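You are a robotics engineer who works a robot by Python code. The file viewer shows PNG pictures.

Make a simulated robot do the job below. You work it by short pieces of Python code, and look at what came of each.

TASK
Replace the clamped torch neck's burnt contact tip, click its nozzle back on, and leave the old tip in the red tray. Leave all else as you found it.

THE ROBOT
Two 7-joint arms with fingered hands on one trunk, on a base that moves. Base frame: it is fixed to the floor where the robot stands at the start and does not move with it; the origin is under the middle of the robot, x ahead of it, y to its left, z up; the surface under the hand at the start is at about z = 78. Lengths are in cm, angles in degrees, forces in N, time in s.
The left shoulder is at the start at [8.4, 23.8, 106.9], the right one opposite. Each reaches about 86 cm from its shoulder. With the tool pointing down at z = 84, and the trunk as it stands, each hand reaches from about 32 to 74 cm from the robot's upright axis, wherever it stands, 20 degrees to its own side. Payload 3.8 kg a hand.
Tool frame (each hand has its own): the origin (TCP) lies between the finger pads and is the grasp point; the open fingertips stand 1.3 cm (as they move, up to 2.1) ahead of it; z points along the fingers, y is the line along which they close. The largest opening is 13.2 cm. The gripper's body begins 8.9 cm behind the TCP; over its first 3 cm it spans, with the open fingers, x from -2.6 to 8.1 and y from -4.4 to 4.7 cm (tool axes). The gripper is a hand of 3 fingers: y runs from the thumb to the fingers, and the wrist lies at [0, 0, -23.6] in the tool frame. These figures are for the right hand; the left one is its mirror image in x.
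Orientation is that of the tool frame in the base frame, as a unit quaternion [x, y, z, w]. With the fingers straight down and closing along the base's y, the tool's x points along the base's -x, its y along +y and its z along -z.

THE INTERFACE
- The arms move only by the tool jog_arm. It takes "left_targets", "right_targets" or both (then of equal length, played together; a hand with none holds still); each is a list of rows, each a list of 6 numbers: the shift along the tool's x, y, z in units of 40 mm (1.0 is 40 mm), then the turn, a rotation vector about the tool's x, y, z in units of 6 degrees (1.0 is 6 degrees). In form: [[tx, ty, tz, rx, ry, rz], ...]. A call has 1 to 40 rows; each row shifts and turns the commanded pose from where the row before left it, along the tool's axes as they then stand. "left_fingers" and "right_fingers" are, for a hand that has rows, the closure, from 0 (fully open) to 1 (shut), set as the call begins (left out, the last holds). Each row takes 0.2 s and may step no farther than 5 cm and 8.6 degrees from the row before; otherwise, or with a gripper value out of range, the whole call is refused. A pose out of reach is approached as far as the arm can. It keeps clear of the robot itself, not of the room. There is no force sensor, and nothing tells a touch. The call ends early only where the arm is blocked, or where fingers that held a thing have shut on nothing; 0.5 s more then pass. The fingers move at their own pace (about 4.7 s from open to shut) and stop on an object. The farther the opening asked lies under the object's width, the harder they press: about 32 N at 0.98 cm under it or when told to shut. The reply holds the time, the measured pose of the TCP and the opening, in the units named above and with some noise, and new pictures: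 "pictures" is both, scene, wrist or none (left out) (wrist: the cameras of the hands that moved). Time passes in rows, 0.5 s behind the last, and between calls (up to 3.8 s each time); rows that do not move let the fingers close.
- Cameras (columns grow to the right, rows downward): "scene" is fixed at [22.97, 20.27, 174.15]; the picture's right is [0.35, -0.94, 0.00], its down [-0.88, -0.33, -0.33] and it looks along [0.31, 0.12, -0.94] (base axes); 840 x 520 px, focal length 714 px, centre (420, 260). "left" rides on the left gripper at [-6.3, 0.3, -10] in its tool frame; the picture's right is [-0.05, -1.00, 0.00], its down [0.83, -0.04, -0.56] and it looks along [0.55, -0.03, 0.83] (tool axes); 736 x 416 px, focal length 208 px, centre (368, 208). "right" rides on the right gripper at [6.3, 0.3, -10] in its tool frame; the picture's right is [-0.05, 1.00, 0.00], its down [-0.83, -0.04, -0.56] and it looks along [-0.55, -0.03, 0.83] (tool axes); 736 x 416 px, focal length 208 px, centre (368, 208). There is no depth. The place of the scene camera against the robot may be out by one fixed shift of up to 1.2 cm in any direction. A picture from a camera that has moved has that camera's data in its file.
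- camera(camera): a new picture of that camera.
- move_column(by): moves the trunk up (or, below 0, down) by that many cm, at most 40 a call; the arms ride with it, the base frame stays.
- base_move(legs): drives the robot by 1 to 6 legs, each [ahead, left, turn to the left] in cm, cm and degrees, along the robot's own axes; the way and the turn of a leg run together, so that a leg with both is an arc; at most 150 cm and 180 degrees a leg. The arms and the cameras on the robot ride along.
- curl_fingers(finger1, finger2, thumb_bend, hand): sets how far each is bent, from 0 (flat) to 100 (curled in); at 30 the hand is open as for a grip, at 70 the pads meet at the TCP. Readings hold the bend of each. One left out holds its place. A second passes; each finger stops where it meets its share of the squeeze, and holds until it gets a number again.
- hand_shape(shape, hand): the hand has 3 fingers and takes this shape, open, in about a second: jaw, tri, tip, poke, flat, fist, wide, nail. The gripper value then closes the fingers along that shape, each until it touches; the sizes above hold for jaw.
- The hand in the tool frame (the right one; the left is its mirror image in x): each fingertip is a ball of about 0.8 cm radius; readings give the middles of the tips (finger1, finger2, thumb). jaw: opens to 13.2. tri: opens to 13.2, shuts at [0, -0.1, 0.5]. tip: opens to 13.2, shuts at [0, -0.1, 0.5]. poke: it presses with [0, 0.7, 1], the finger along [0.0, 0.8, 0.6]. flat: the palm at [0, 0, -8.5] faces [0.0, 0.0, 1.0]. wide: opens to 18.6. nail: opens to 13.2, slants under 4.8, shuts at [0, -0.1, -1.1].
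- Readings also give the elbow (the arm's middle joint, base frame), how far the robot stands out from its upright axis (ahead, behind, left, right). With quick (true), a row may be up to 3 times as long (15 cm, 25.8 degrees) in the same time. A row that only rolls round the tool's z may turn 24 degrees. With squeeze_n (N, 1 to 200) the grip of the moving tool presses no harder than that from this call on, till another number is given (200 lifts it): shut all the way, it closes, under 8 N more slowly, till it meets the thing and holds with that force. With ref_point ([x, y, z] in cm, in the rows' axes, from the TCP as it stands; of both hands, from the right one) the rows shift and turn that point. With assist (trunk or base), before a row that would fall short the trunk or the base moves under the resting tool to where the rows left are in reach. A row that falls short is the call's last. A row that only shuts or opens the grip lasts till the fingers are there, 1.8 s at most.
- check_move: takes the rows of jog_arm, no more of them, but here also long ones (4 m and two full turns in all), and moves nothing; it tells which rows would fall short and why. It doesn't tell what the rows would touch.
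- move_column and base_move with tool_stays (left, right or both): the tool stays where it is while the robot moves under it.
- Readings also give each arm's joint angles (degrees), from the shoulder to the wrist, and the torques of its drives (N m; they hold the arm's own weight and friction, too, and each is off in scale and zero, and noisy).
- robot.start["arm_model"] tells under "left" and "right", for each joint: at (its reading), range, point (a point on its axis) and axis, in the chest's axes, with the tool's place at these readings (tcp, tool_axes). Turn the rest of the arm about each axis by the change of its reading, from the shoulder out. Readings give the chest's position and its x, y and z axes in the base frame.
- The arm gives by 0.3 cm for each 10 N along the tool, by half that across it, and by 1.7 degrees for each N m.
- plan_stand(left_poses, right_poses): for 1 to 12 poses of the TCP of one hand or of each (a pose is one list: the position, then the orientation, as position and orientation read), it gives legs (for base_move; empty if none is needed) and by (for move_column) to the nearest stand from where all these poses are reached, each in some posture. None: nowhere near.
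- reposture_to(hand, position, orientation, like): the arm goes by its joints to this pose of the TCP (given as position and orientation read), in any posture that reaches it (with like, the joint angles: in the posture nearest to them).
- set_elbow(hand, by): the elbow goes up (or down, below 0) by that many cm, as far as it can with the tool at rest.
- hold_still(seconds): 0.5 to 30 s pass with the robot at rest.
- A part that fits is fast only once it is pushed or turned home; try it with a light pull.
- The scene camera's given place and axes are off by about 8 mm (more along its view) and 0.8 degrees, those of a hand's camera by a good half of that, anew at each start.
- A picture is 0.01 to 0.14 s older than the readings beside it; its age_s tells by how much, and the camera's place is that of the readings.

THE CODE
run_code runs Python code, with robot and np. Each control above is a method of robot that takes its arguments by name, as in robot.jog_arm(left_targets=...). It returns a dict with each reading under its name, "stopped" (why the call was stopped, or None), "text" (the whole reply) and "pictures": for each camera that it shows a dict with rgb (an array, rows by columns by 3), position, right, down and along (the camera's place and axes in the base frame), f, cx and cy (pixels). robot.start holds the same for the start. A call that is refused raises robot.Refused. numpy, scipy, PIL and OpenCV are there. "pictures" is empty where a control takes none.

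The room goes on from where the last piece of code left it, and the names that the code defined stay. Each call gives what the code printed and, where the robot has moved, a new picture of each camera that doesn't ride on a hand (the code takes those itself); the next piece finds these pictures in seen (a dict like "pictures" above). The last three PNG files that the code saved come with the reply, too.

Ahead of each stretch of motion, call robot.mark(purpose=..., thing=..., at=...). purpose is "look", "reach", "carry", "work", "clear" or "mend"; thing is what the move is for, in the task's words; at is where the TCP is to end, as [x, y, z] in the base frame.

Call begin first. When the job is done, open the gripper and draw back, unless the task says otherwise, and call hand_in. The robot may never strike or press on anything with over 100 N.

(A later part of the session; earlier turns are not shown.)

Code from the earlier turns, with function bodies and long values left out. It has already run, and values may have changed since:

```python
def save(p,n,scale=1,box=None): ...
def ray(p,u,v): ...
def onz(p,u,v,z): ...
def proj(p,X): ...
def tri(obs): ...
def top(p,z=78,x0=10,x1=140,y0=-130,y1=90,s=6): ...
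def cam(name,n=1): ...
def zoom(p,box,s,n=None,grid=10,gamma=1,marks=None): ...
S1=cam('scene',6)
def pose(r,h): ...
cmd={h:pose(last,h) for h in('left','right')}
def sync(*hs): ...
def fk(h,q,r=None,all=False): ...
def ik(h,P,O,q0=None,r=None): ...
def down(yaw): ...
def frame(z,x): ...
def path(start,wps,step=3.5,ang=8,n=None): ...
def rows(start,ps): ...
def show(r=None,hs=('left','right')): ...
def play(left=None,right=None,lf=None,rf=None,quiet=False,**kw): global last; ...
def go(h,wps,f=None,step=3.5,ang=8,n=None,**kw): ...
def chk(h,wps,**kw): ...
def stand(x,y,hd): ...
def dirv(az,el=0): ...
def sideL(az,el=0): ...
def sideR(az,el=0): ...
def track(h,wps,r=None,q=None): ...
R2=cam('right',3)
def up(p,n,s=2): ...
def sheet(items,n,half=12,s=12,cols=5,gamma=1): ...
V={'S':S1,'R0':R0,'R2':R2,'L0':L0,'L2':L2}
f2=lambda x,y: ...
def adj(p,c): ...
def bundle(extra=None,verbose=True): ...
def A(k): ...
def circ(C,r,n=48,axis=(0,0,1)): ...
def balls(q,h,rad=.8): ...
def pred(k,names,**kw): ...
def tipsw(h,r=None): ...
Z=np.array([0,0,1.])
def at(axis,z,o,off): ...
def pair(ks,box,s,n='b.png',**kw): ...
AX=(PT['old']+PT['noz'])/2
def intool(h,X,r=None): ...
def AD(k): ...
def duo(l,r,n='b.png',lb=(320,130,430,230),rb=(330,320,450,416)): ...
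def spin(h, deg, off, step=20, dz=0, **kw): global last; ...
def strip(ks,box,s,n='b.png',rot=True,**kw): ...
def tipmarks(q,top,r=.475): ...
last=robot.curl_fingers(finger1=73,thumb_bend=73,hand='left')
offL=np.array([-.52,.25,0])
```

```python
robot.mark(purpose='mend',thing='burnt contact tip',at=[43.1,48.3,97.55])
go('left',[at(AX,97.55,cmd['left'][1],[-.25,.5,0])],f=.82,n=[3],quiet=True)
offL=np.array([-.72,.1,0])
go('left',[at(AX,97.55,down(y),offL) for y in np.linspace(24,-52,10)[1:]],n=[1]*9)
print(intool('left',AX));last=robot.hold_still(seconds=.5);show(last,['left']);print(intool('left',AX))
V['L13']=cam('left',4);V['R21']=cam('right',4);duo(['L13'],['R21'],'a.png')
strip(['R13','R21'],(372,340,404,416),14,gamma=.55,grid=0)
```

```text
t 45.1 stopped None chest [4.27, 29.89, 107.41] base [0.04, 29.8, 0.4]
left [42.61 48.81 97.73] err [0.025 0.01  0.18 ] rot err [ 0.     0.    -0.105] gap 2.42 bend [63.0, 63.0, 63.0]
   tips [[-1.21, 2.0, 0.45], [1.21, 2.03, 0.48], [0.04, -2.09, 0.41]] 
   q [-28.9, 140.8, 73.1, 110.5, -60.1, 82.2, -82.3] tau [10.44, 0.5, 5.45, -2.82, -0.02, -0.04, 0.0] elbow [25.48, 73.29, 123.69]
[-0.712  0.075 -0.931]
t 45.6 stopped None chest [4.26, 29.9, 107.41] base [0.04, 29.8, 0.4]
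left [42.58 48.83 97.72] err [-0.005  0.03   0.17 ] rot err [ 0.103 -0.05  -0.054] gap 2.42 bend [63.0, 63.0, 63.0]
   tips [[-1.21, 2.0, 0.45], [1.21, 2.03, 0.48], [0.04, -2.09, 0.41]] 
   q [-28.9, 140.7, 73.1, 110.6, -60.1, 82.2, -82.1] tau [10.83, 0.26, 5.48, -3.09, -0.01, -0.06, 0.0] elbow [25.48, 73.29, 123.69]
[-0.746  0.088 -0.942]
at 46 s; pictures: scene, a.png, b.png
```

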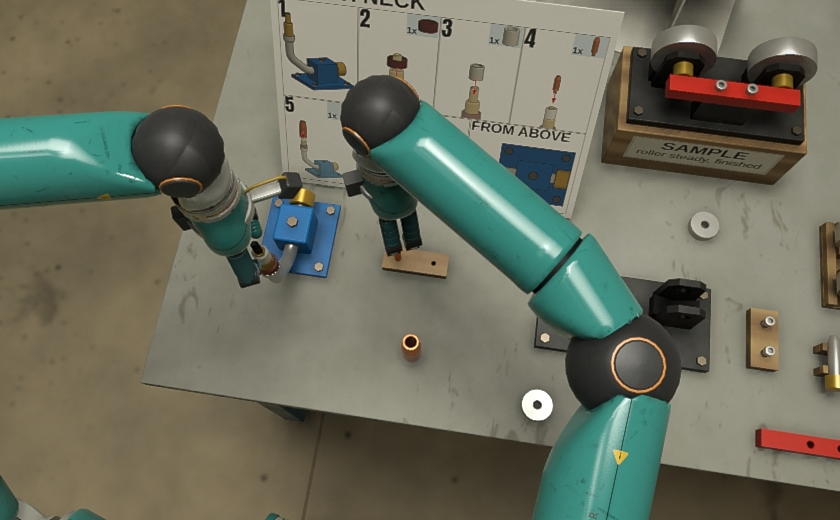

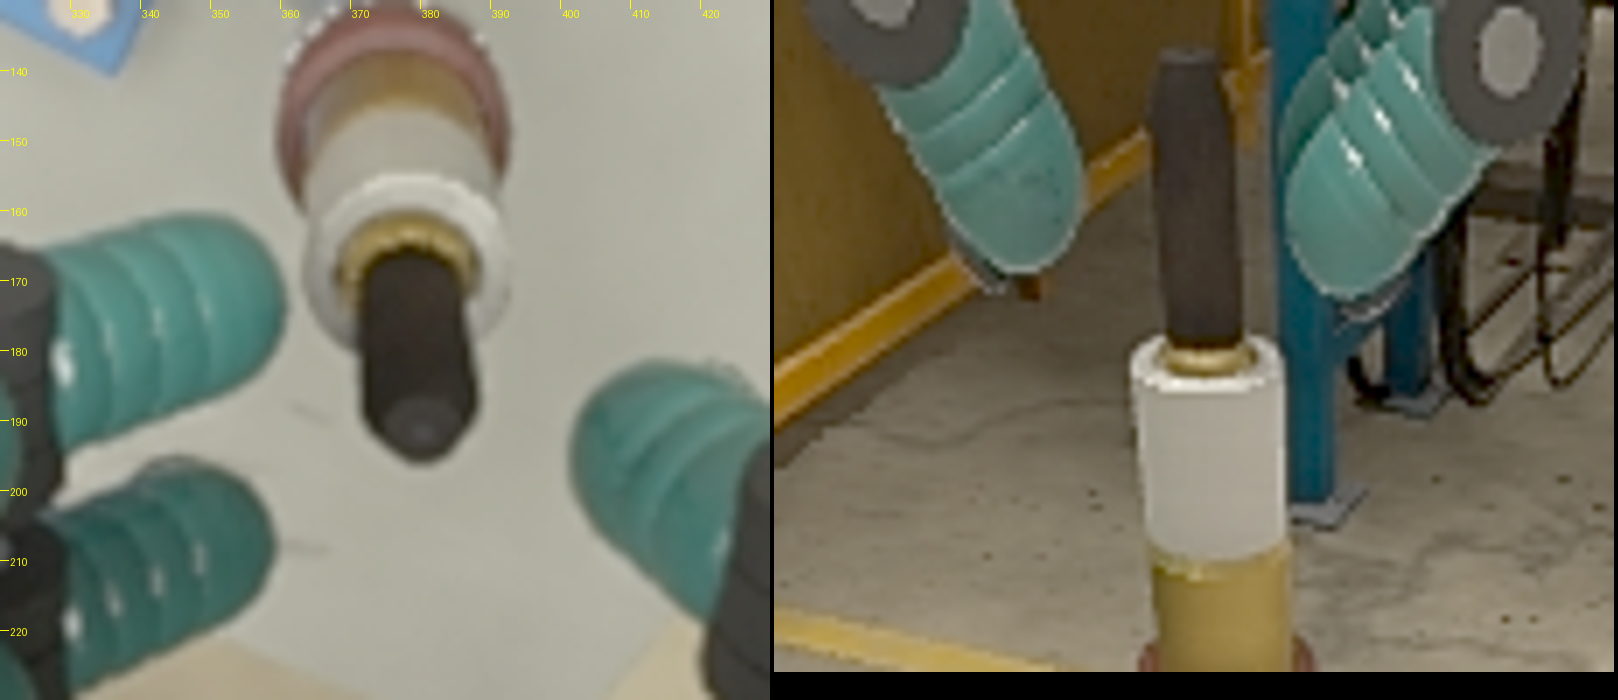

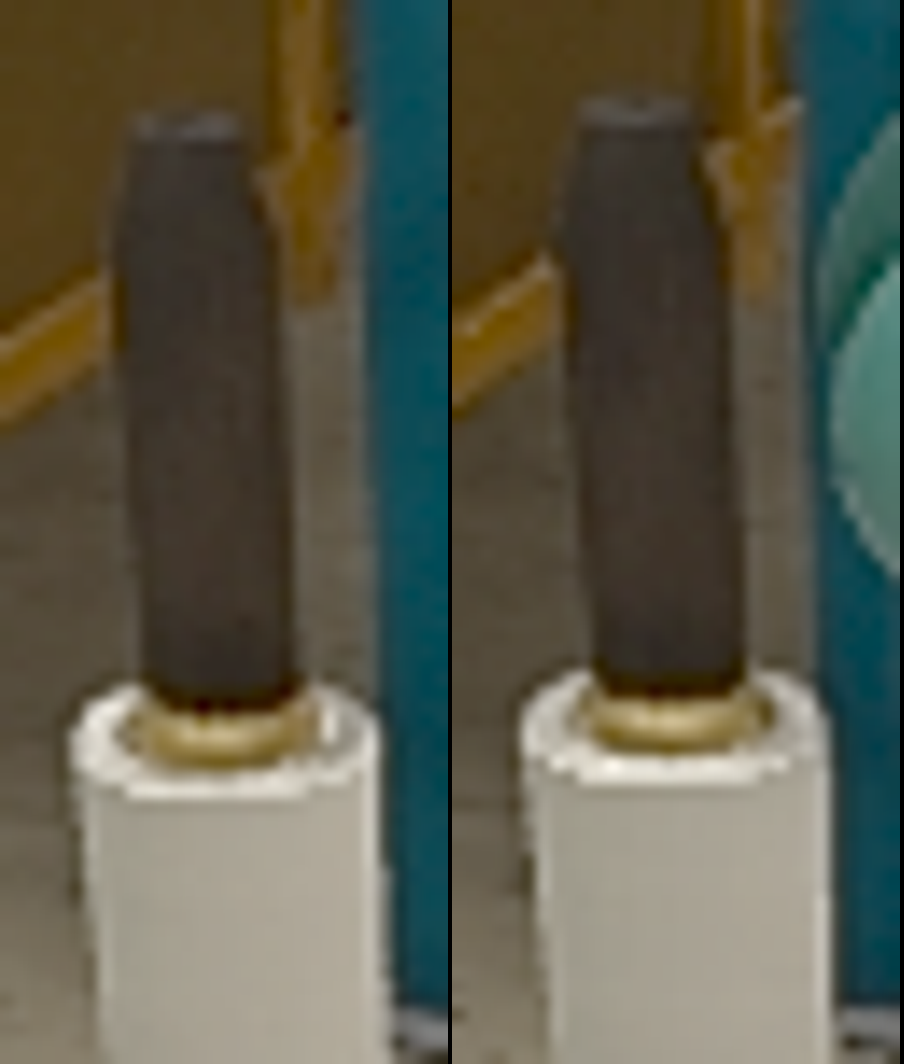

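```python
def force(h,r=None,base=None):
    r=r or last;q=np.array(r[h+'_joint angles']);J=np.zeros((3,7));p0=fk(h,q,r)[0]
    for i in range(7):
        d=q.copy();d[i]+=.1;J[:,i]=(fk(h,d,r)[0]-p0)/100/np.radians(.1)
    t=np.array(r[h+'_joint torques'])-base;w=1/np.array([.6,.6,.5,.6,.08,.08,1])
    F=np.linalg.lstsq(J.T*w[:,None],t*w,rcond=None)[0]
    return F.round(1),pose(r,h)[1].inv().apply(F).round(1)
baseL=np.array([10.5,.5,5.4,-3.3,-.02,-.06,-.04])
robot.mark(purpose='work',thing='burnt contact tip',at=[42.6,48.8,98.5])
last=robot.curl_fingers(finger1=74,thumb_bend=71.5,hand='left');show(last,['left']);print(intool('left',AX),force('left',base=baseL))
V['L14']=cam('left',4);V['R22']=cam('right',4);duo(['L14'],['R22'])
```

```text
t 46.8 stopped None chest [4.3, 29.92, 107.4] base [0.04, 29.8, 0.4]
left [42.7  49.04 97.44] err [ 0.115  0.24  -0.11 ] rot err [ 0.003 -0.256  0.202] gap 0.58 bend [70.0, 63.0, 70.0]
   tips [[-1.23, 0.86, 0.44], [1.21, 2.03, 0.48], [0.06, -0.74, 0.35]] 
   q [-28.9, 140.7, 73.0, 110.4, -60.3, 82.2, -82.0] tau [10.55, 1.34, 6.25, -2.0, 0.74, -0.25, -0.07] elbow [25.48, 73.29, 123.69]
[-0.841 -0.137 -1.219] (array([-2.4, -2.4,  0.3]), array([-0.4, -3.4, -0.3]))
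at 47 s; pictures: scene, b.png
```

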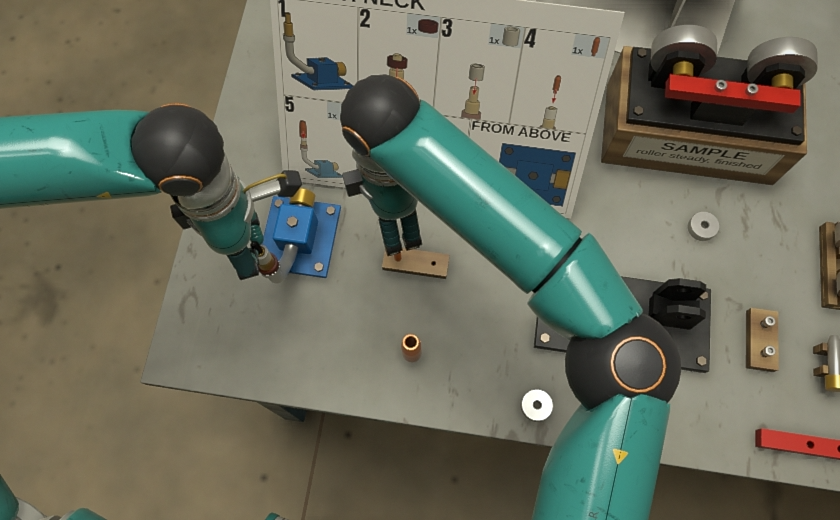

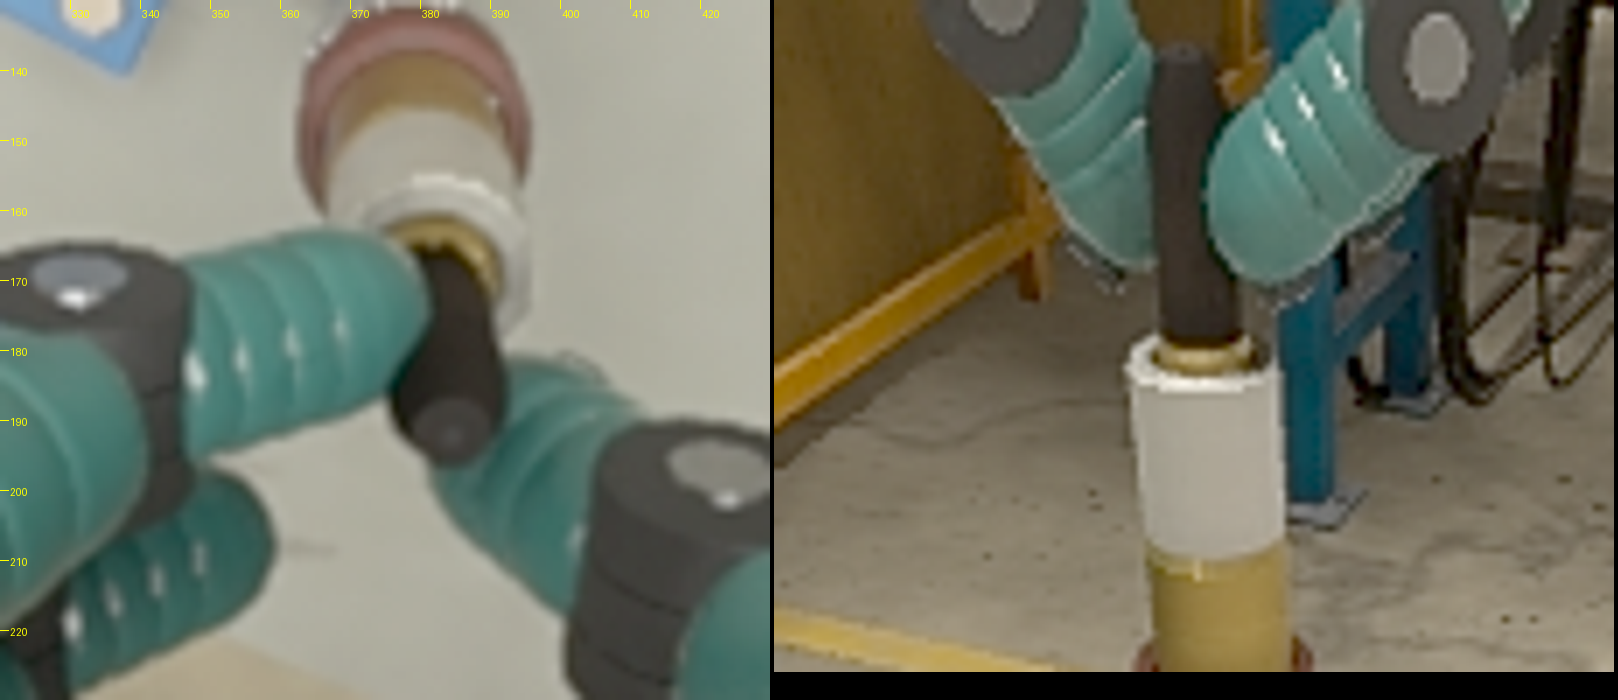

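```python
offL=np.array([-.66,-.02,0])
go('left',[at(AX,98.15,down(-52),offL)],n=[2]);print(intool('left',AX),force('left',base=baseL))
V['L15']=cam('left',4);V['R23']=cam('right',4);duo(['L15'],['R23'])
```

```text
t 47.5 stopped None chest [4.23, 30.01, 107.37] base [0.04, 29.8, 0.4]
left [42.67 49.08 97.67] err [-0.046  0.254 -0.48 ] rot err [0.203 0.156 0.202] gap 0.6 bend [70.0, 63.0, 70.0]
   tips [[-1.23, 1.04, 0.37], [1.21, 2.03, 0.48], [-0.02, -0.81, 0.23]] 
   q [-28.6, 140.8, 73.0, 110.1, -59.9, 82.6, -82.2] tau [15.06, 0.81, 8.98, -4.61, 0.47, -0.37, -0.13] elbow [25.18, 73.06, 123.73]
[-0.883 -0.143 -0.995] (array([-1.1, -2.3, 11.7]), array([ -1. ,  -2.3, -11.7]))
at 47 s; pictures: scene, b.png
```

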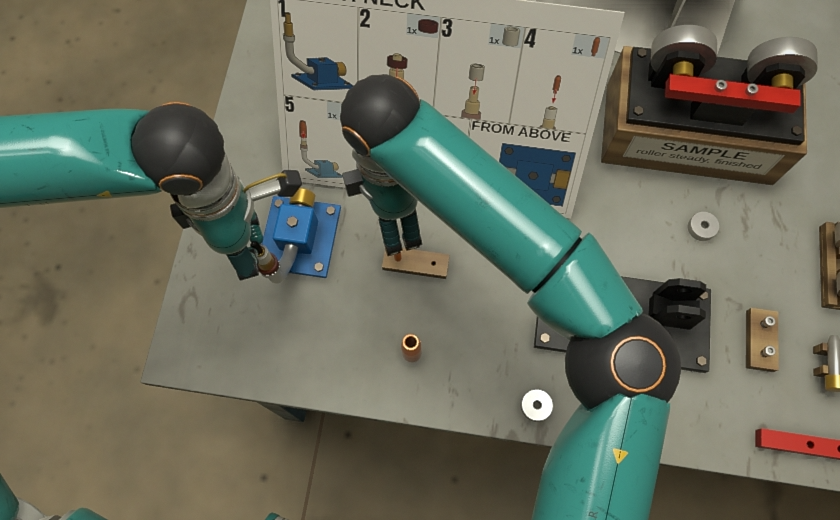

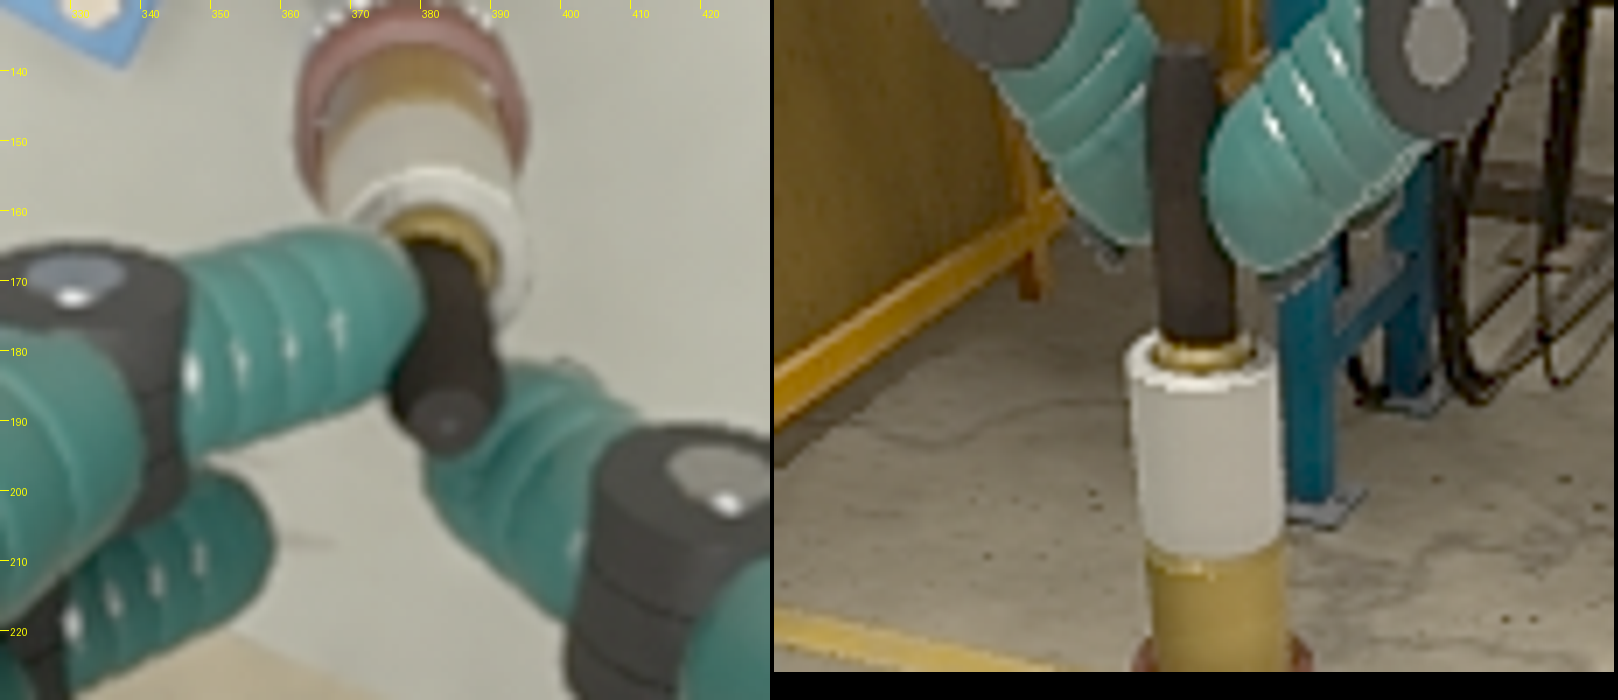

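```python
offL=np.array([-.6,-.0,0])
go('left',[at(AX,98.6,down(-52),offL)],n=[2]);print(intool('left',AX),force('left',base=baseL))
V['L16']=cam('left',4);V['R24']=cam('right',4);duo(['L16'],['R24'])
```

```text
t 48.1 stopped None chest [4.22, 30.04, 107.38] base [0.04, 29.8, 0.4]
left [42.63 49.09 97.96] err [-0.108  0.323 -0.64 ] rot err [0.203 0.156 0.202] gap 0.53 bend [70.0, 63.0, 70.0]
   tips [[-1.23, 1.04, 0.37], [1.21, 2.03, 0.48], [-0.04, -0.75, 0.33]] 
   q [-28.2, 140.9, 73.1, 109.8, -59.5, 83.3, -82.4] tau [15.69, 1.03, 9.86, -4.92, 0.54, -0.95, -0.1] elbow [25.35, 72.97, 123.69]
[-0.917 -0.117 -0.705] (array([-0.1, -4.6, 12.8]), array([ -3.5,  -2.9, -12.8]))
at 48 s; pictures: scene, b.png
```

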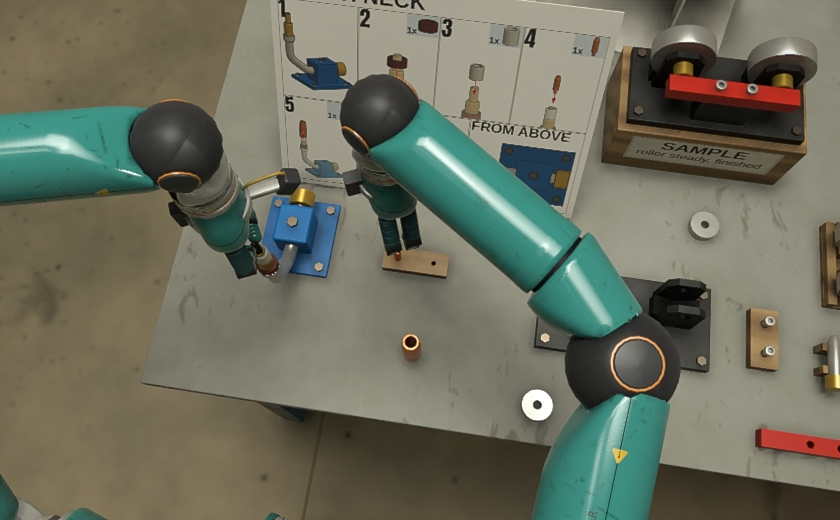

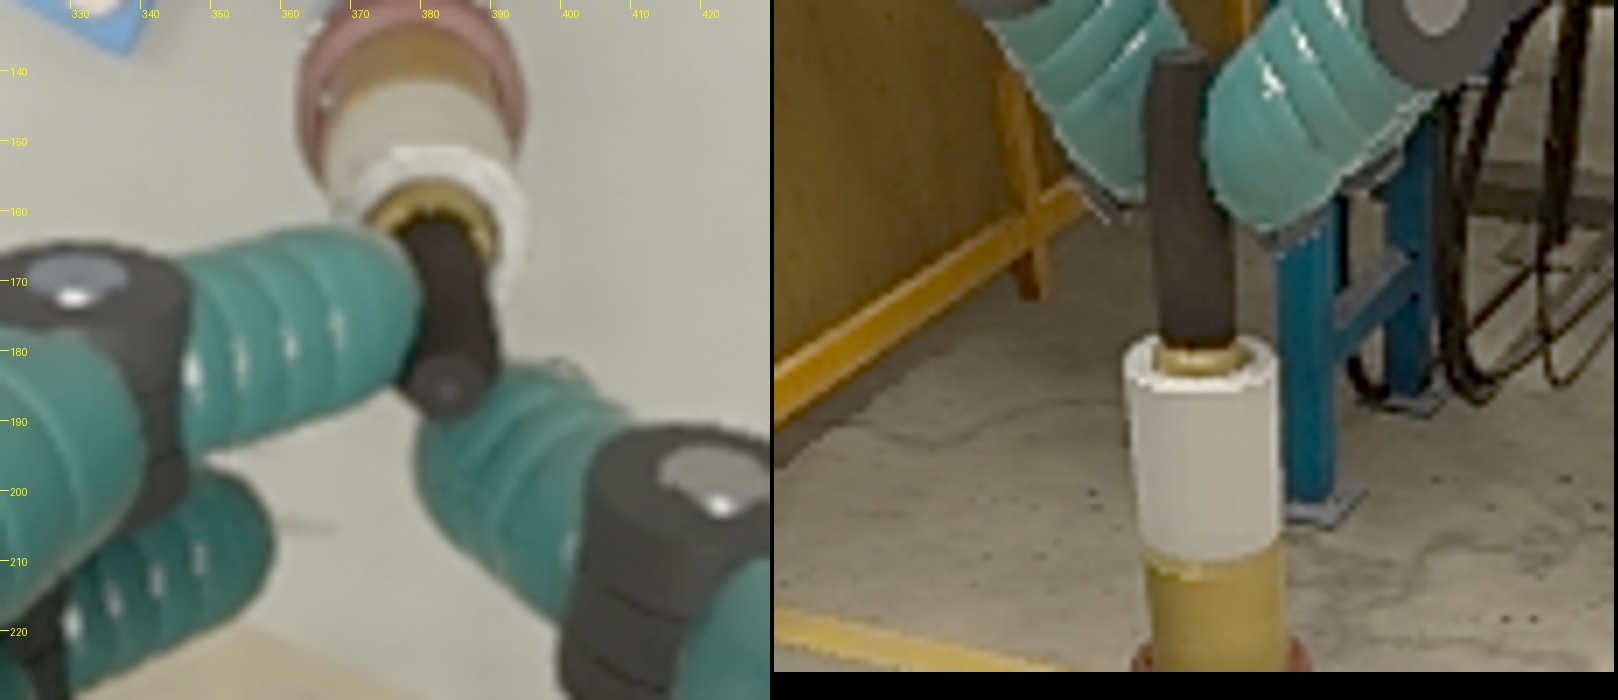

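```python
robot.mark(purpose='mend',thing='burnt contact tip',at=[42.7,48.75,97.45])
offL=np.array([-.62,.05,0])
go('left',[at(AX,97.85,down(-52),[-.7,0,0]),at(AX,97.45,down(-52),offL)],n=[1,3],f=.86);print(intool('left',AX),force('left',base=baseL))
V['L17']=cam('left',4);V['R25']=cam('right',4);duo(['L17'],['R25'])
```

```text
t 49.4 stopped None chest [4.15, 29.87, 107.34] base [0.04, 29.8, 0.4]
left [42.49 48.79 97.39] err [-0.196  0.038 -0.06 ] rot err [-0.05  -0.103  0.049] gap 1.83 bend [66.0, 64.0, 65.0]
   tips [[-1.17, 1.47, 0.45], [1.21, 1.78, 0.49], [-0.03, -1.56, 0.33]] 
   q [-28.6, 141.0, 72.6, 110.6, -60.1, 81.7, -82.1] tau [10.11, 1.03, 5.33, -3.31, 0.01, -0.12, -0.09] elbow [25.26, 72.78, 124.02]
[-0.773  0.181 -1.27 ] (array([ 0. , -0.3, -0.9]), array([-0.3, -0.2,  0.9]))
at 49 s; pictures: scene, b.png
```

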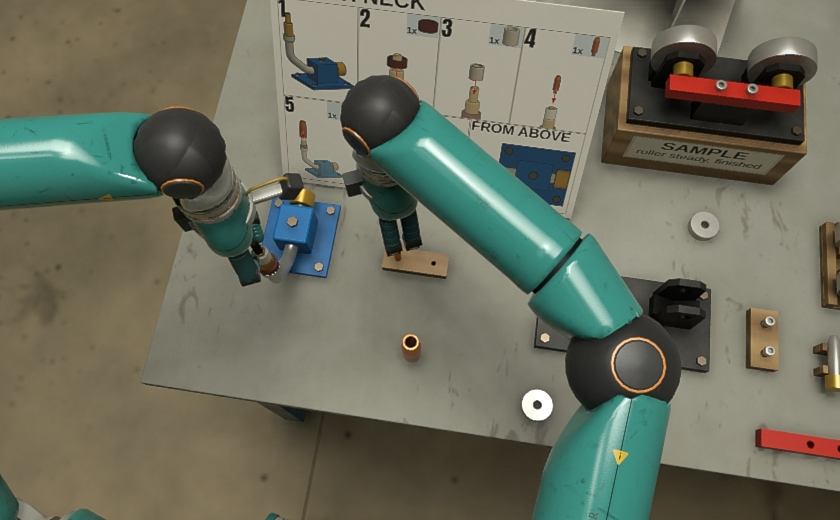

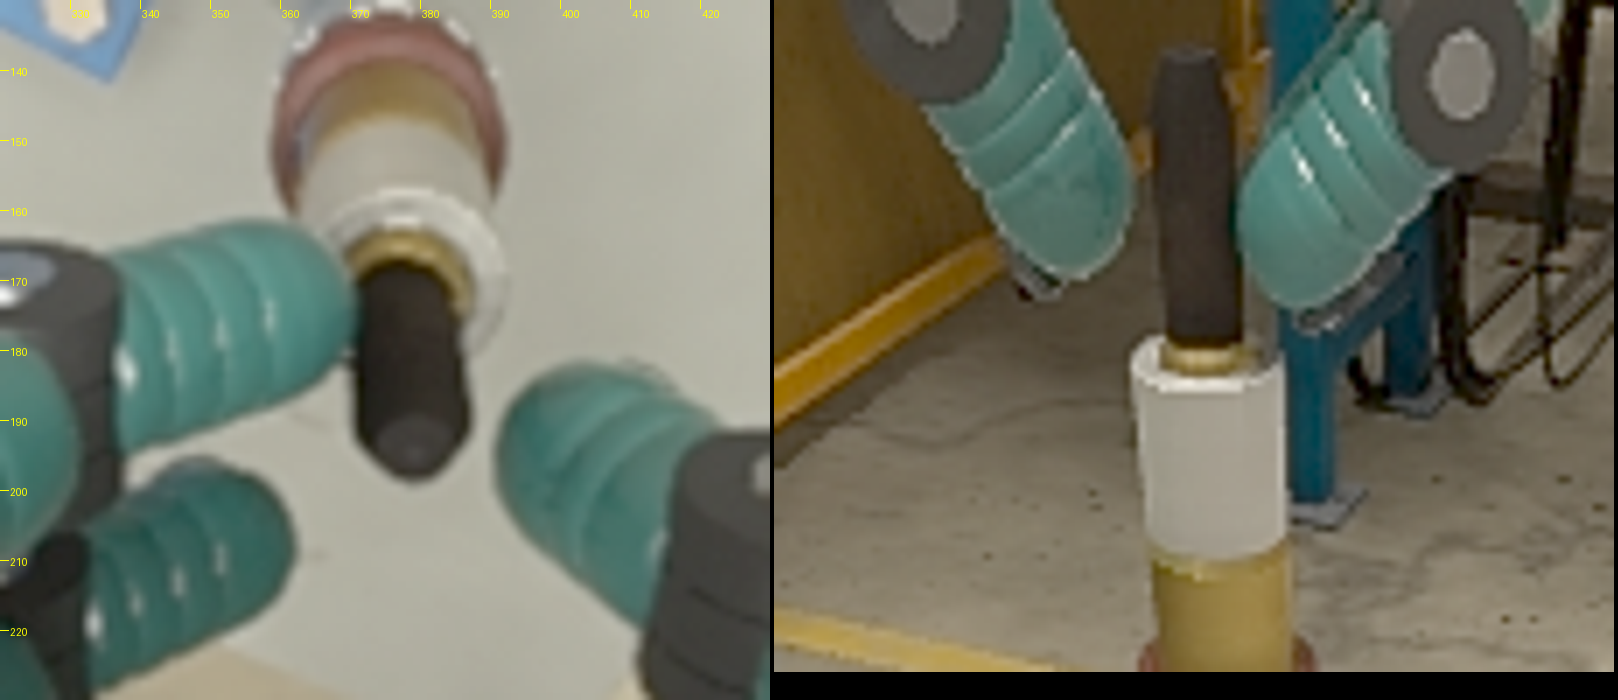

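```python
def nudge(h,X,off,dz=0,**kw):
    e=intool(h,X)-off;e[2]=0;p,o=cmd[h]
    go(h,[(p+o.apply(e)+dz*Z,o)],n=[1],quiet=True,**kw);print('nudged',e,'now',intool(h,X))
nudge('left',AX,[-.62,.12,0])
e=intool('left',AX)
if abs(e[0]+.62)<.09:
    robot.mark(purpose='work',thing='burnt contact tip',at=[42.7,48.75,97.45])
    last=robot.curl_fingers(finger1=88,thumb_bend=75,hand='left');show(last,['left']);print(intool('left',AX),force('left',base=baseL))
V['L18']=cam('left',4);V['R26']=cam('right',4);duo(['L18'],['R26'])
```

```text
nudged [-0.153  0.061  0.   ] now [-0.484  0.103 -1.39 ]
at 50 s; pictures: scene, b.png
```

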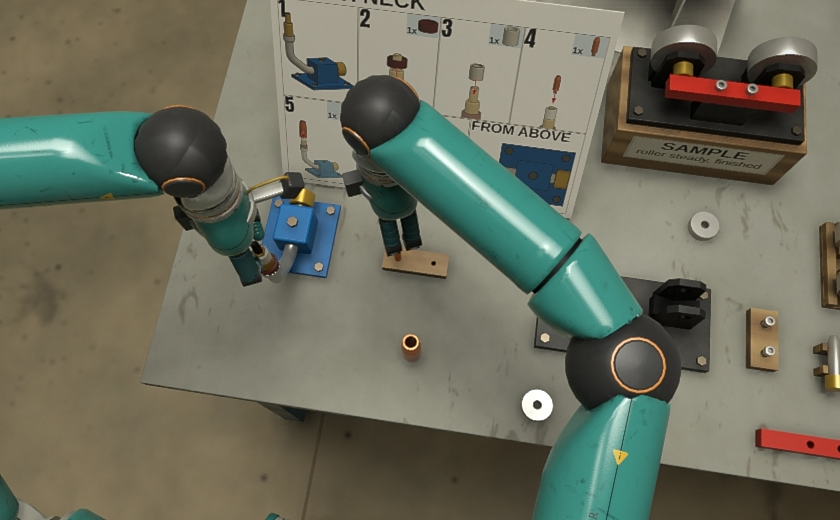

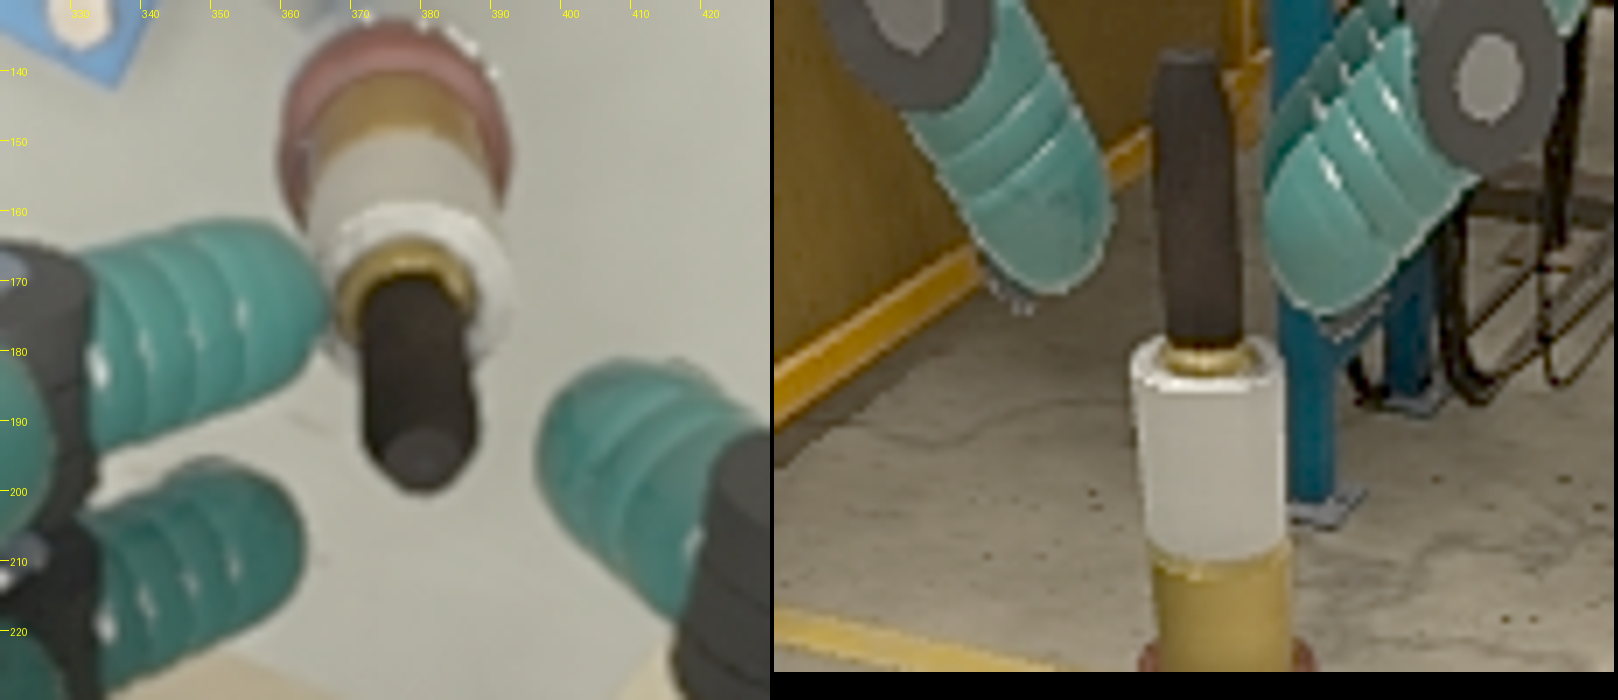

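```python
robot.mark(purpose='work',thing='burnt contact tip',at=[42.7,48.75,97.45])
# re-anchor the tracked command to the camera estimate
cmd['left']=at(AX,97.42,cmd['left'][1],[-.6,.09,0])
last=robot.curl_fingers(finger1=88,thumb_bend=75,hand='left');show(last,['left']);print(intool('left',AX),force('left',base=baseL))
V['L19']=cam('left',4);V['R27']=cam('right',4);duo(['L19'],['R27'])
```

```text
t 50.9 stopped None chest [4.12, 29.84, 107.34] base [0.03, 29.79, 0.4]
left [42.55 48.55 97.33] err [-0.117 -0.161 -0.09 ] rot err [0.    0.    0.049] gap 0.54 bend [70.0, 64.0, 72.0]
   tips [[-1.24, 1.08, 0.12], [1.16, 1.67, 0.47], [-0.01, -0.62, 0.24]] 
   q [-28.7, 141.3, 72.6, 110.3, -59.9, 81.6, -82.1] tau [11.06, 0.23, 5.21, -4.06, -0.72, 0.08, -0.04] elbow [25.71, 73.15, 123.94]
[-0.545  0.281 -1.331] (array([2.3, 2. , 1. ]), array([ 0.2,  3. , -1. ]))
at 51 s; pictures: scene, b.png
```

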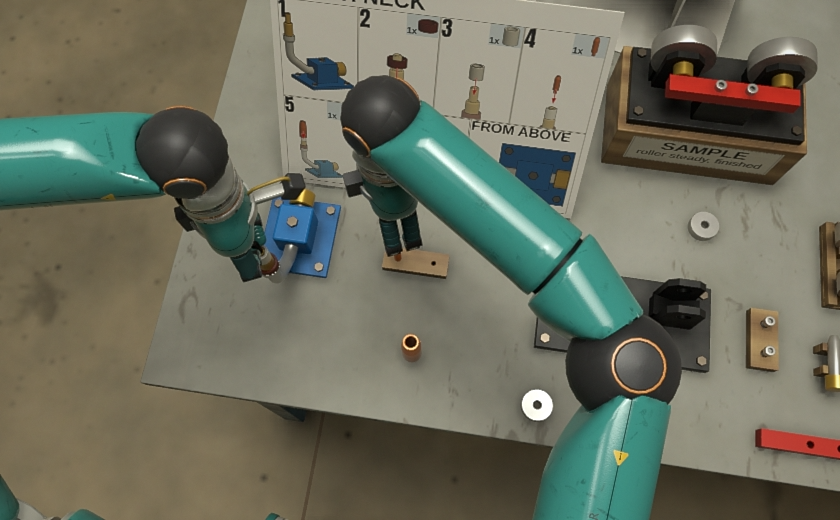

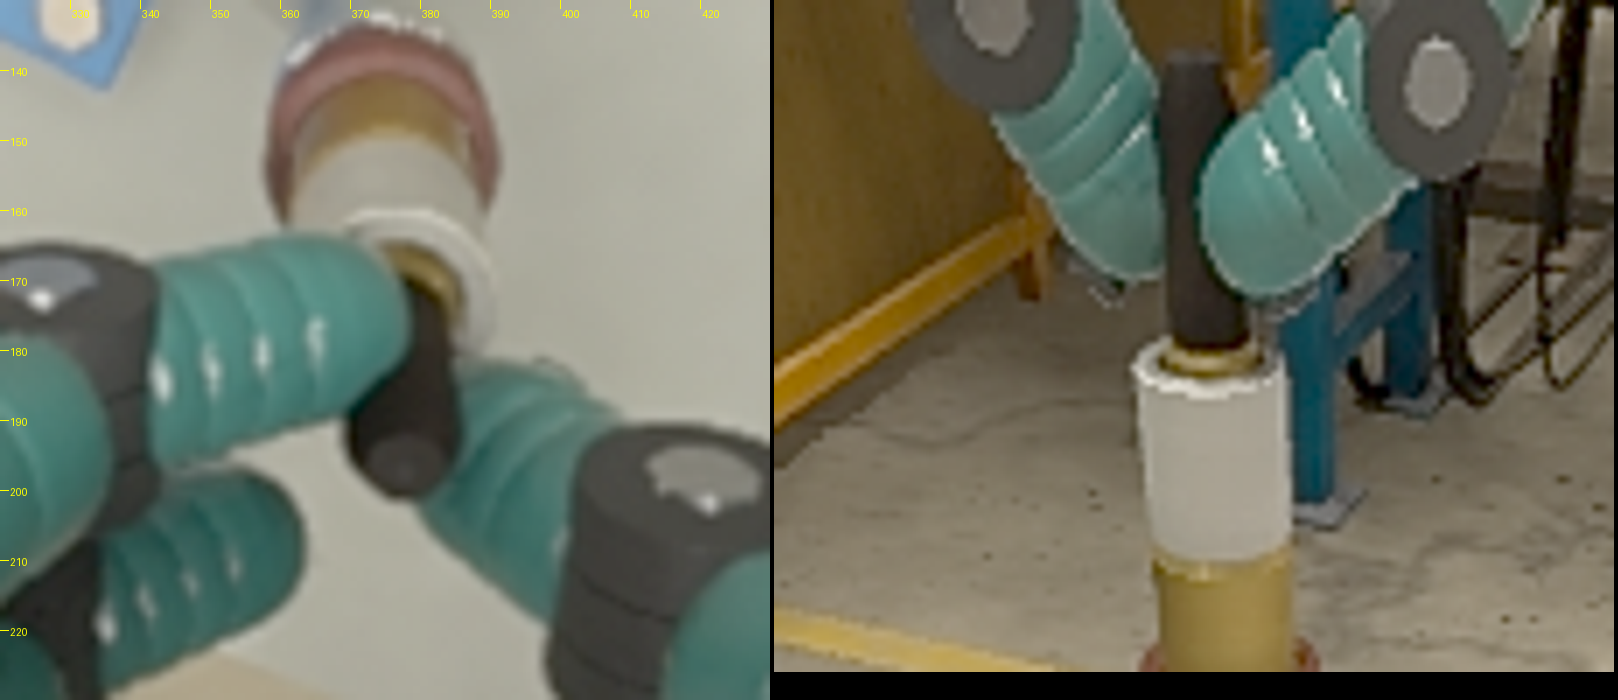

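```python
offL=np.array([-.62,.25,0])
go('left',[at(AX,97.42,down(y),offL) for y in np.linspace(-52,-4,7)[1:]],n=[1]*6);print(intool('left',AX),force('left',base=baseL))
V['L20']=cam('left',4);V['R28']=cam('right',4);duo(['L20'],['R28'])
```

```text
t 52.6 stopped None chest [4.23, 29.92, 107.25] base [0.04, 29.8, 0.4]
left [42.45 48.   97.33] err [-0.021 -0.088 -0.09 ] rot err [ 0.     0.    -0.128] gap 0.48 bend [69.0, 64.0, 72.0]
   tips [[-1.2, 1.1, 0.32], [1.16, 1.67, 0.47], [-0.01, -0.45, 0.23]] 
   q [-24.9, 142.7, 68.4, 110.3, -57.9, 79.7, -34.8] tau [10.31, 0.36, 4.47, -3.17, -0.2, 0.56, 0.04] elbow [25.56, 72.31, 124.82]
[-0.634  0.341 -1.331] (array([-0.7,  2.6, -0.3]), array([0.9, 2.6, 0.3]))
at 53 s; pictures: scene, b.png
```

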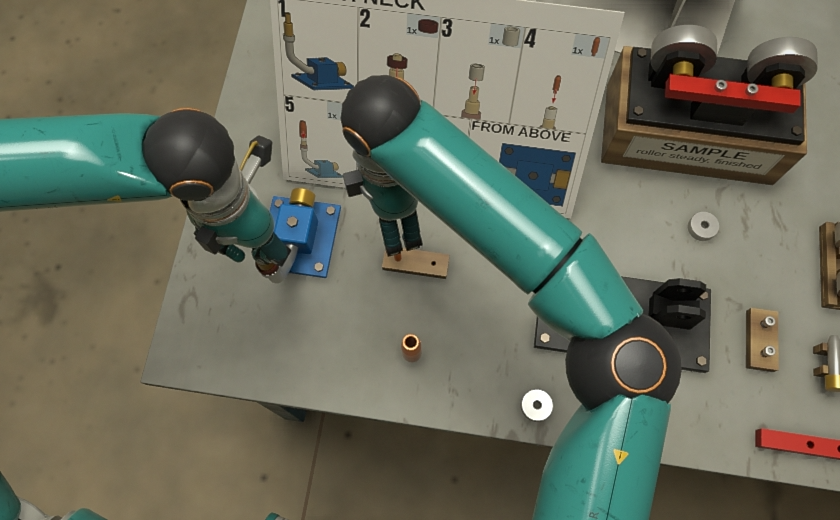

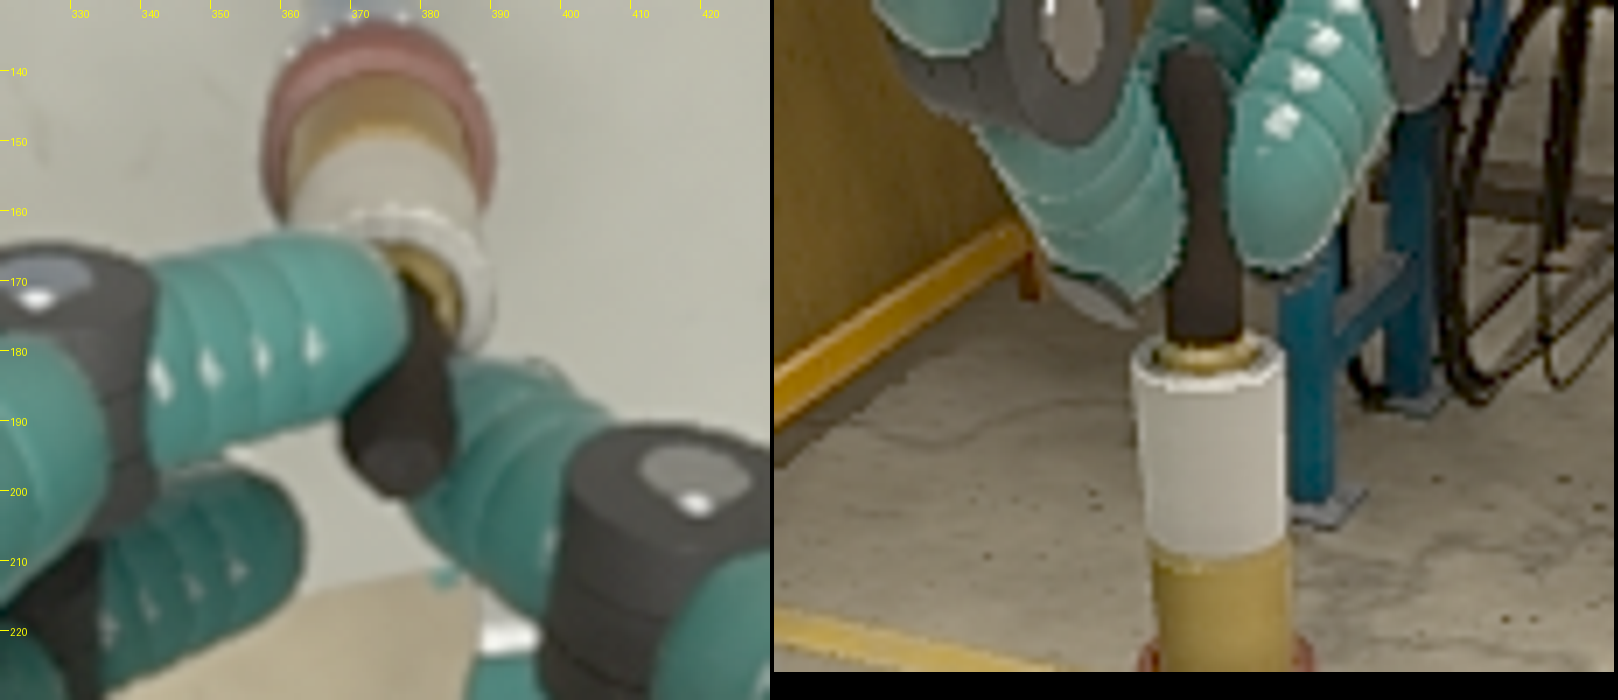

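```python
offL=np.array([-.6,.36,0])
go('left',[at(AX,97.45,down(4),offL)],n=[1],quiet=True)
spin('left',144,offL,step=16);print(intool('left',AX),force('left',base=baseL))
V['L21']=cam('left',4);V['R29']=cam('right',4);duo(['L21'],['R29'])
```

```text
t 55.5 stopped None chest [4.21, 29.95, 107.3] base [0.04, 29.8, 0.4]
left [43.85 48.26 97.51] err [ 0.043 -0.021  0.06 ] rot err [0.173 0.189 0.314] gap 0.49 bend [69.0, 64.0, 72.0]
   tips [[-1.2, 1.1, 0.32], [1.16, 1.67, 0.47], [-0.01, -0.45, 0.23]] 
   q [-17.4, 146.2, 57.2, 107.5, -52.9, 75.4, 112.2] tau [10.55, 2.11, 5.64, -4.02, 0.34, -0.44, -0.06] elbow [24.92, 70.38, 126.72]
[-0.655  0.36  -1.149] (array([-0.2, -2.2, -0.5]), array([1. , 2. , 0.5]))
at 56 s; pictures: scene, b.png
```

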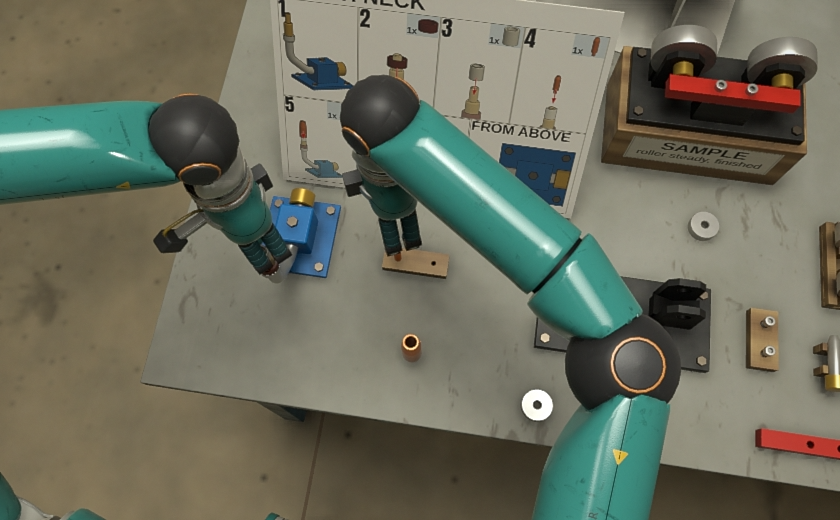

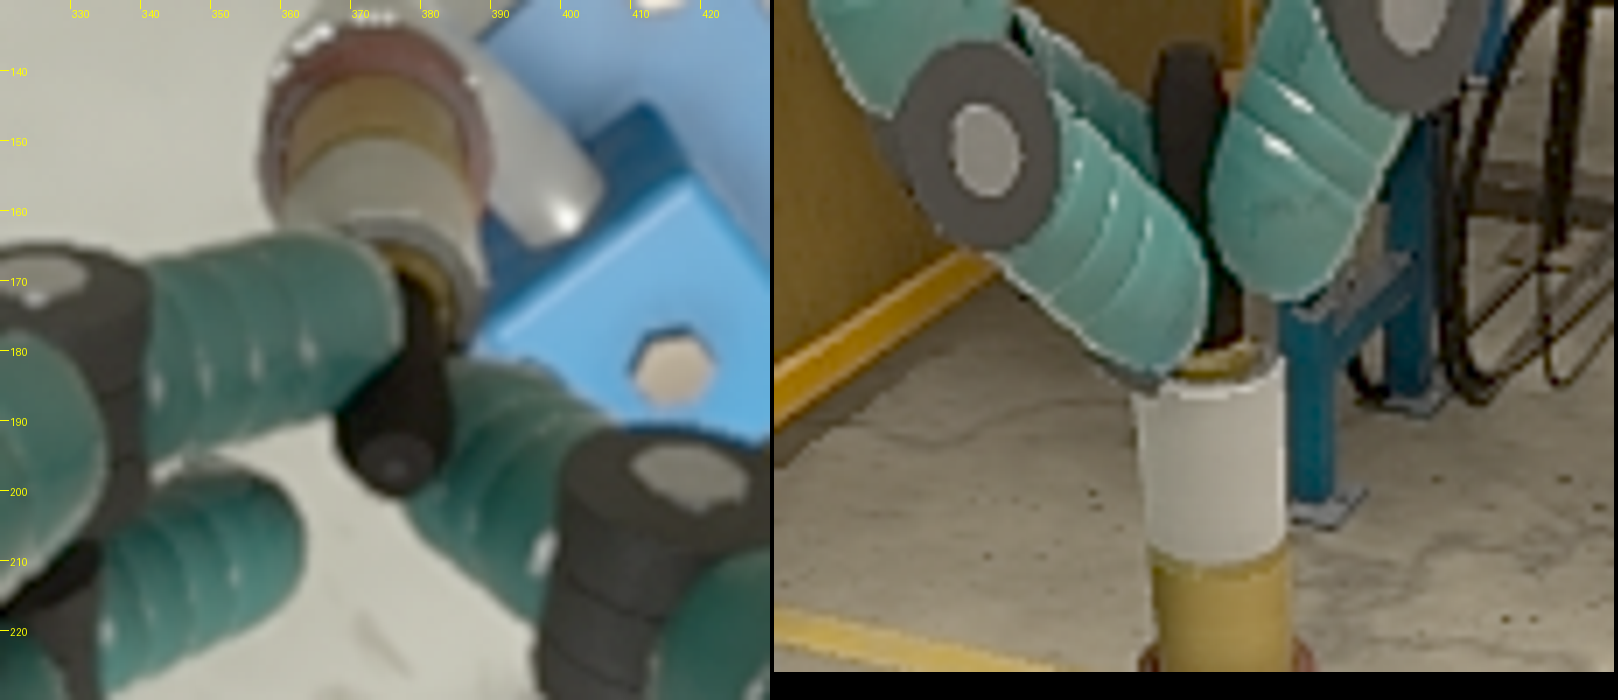

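```python
spin('left',48,offL,step=16,dz=.2);print(intool('left',AX),force('left',base=baseL))
V['L22']=cam('left',4);V['R30']=cam('right',4);duo(['L22'],['R30'])
```

```text
Traceback (most recent call last):
  File "code46", line 1, in <module>
    spin('left',48,offL,step=16,dz=.2);print(intool('left',AX),force('left',base=baseL))
    ~~~~^^^^^^^^^^^^^^^^^^^^^^^^^^^^^^
  File "code30", line 5, in spin
    last=robot.jog_arm(**{h+'_targets':[[0,0,-dz/n/4,0,0,-deg/n/6]]*n},ref_point=[float(x) for x in off],**kw)
Refused: row 1 steps farther than a row can; nothing moved
at 56 s; pictures: scene
```

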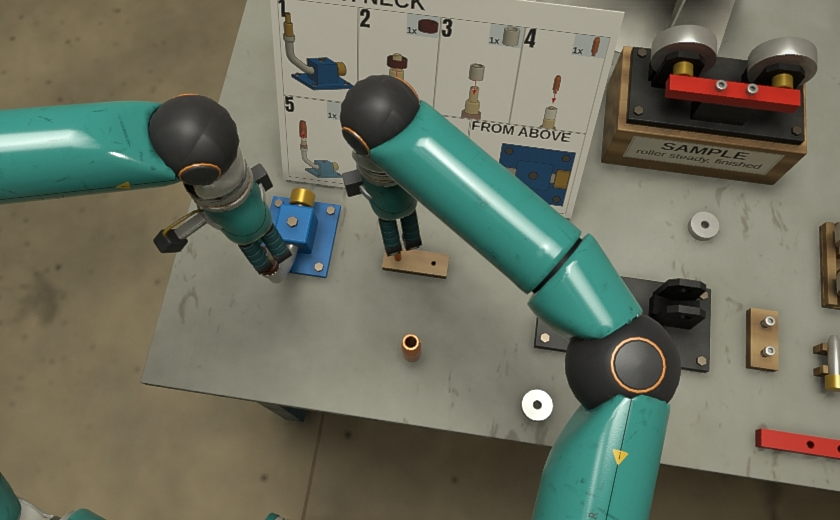

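```python
spin('left',48,offL,step=12,dz=.25);print(intool('left',AX),force('left',base=baseL))
V['L22']=cam('left',4);V['R30']=cam('right',4);duo(['L22'],['R30'])
```

```text
t 56.9 stopped None chest [4.21, 29.93, 107.28] base [0.04, 29.79, 0.4]
left [43.64 48.92 97.43] err [ 0.055  0.115 -0.27 ] rot err [0.195 0.259 0.212] gap 0.49 bend [69.0, 64.0, 71.0]
   tips [[-1.28, 1.11, 0.22], [1.16, 1.67, 0.47], [-0.01, -0.45, 0.23]] 
   q [-15.1, 145.9, 54.5, 108.1, -52.0, 74.8, 159.1] tau [13.1, 1.18, 5.75, -6.36, -0.6, -0.23, 0.02] elbow [24.48, 70.42, 127.39]
[-0.691  0.447 -1.231] (array([2.6, 1. , 5.7]), array([ 2.7, -0.2, -5.7]))
at 57 s; pictures: scene, b.png
```

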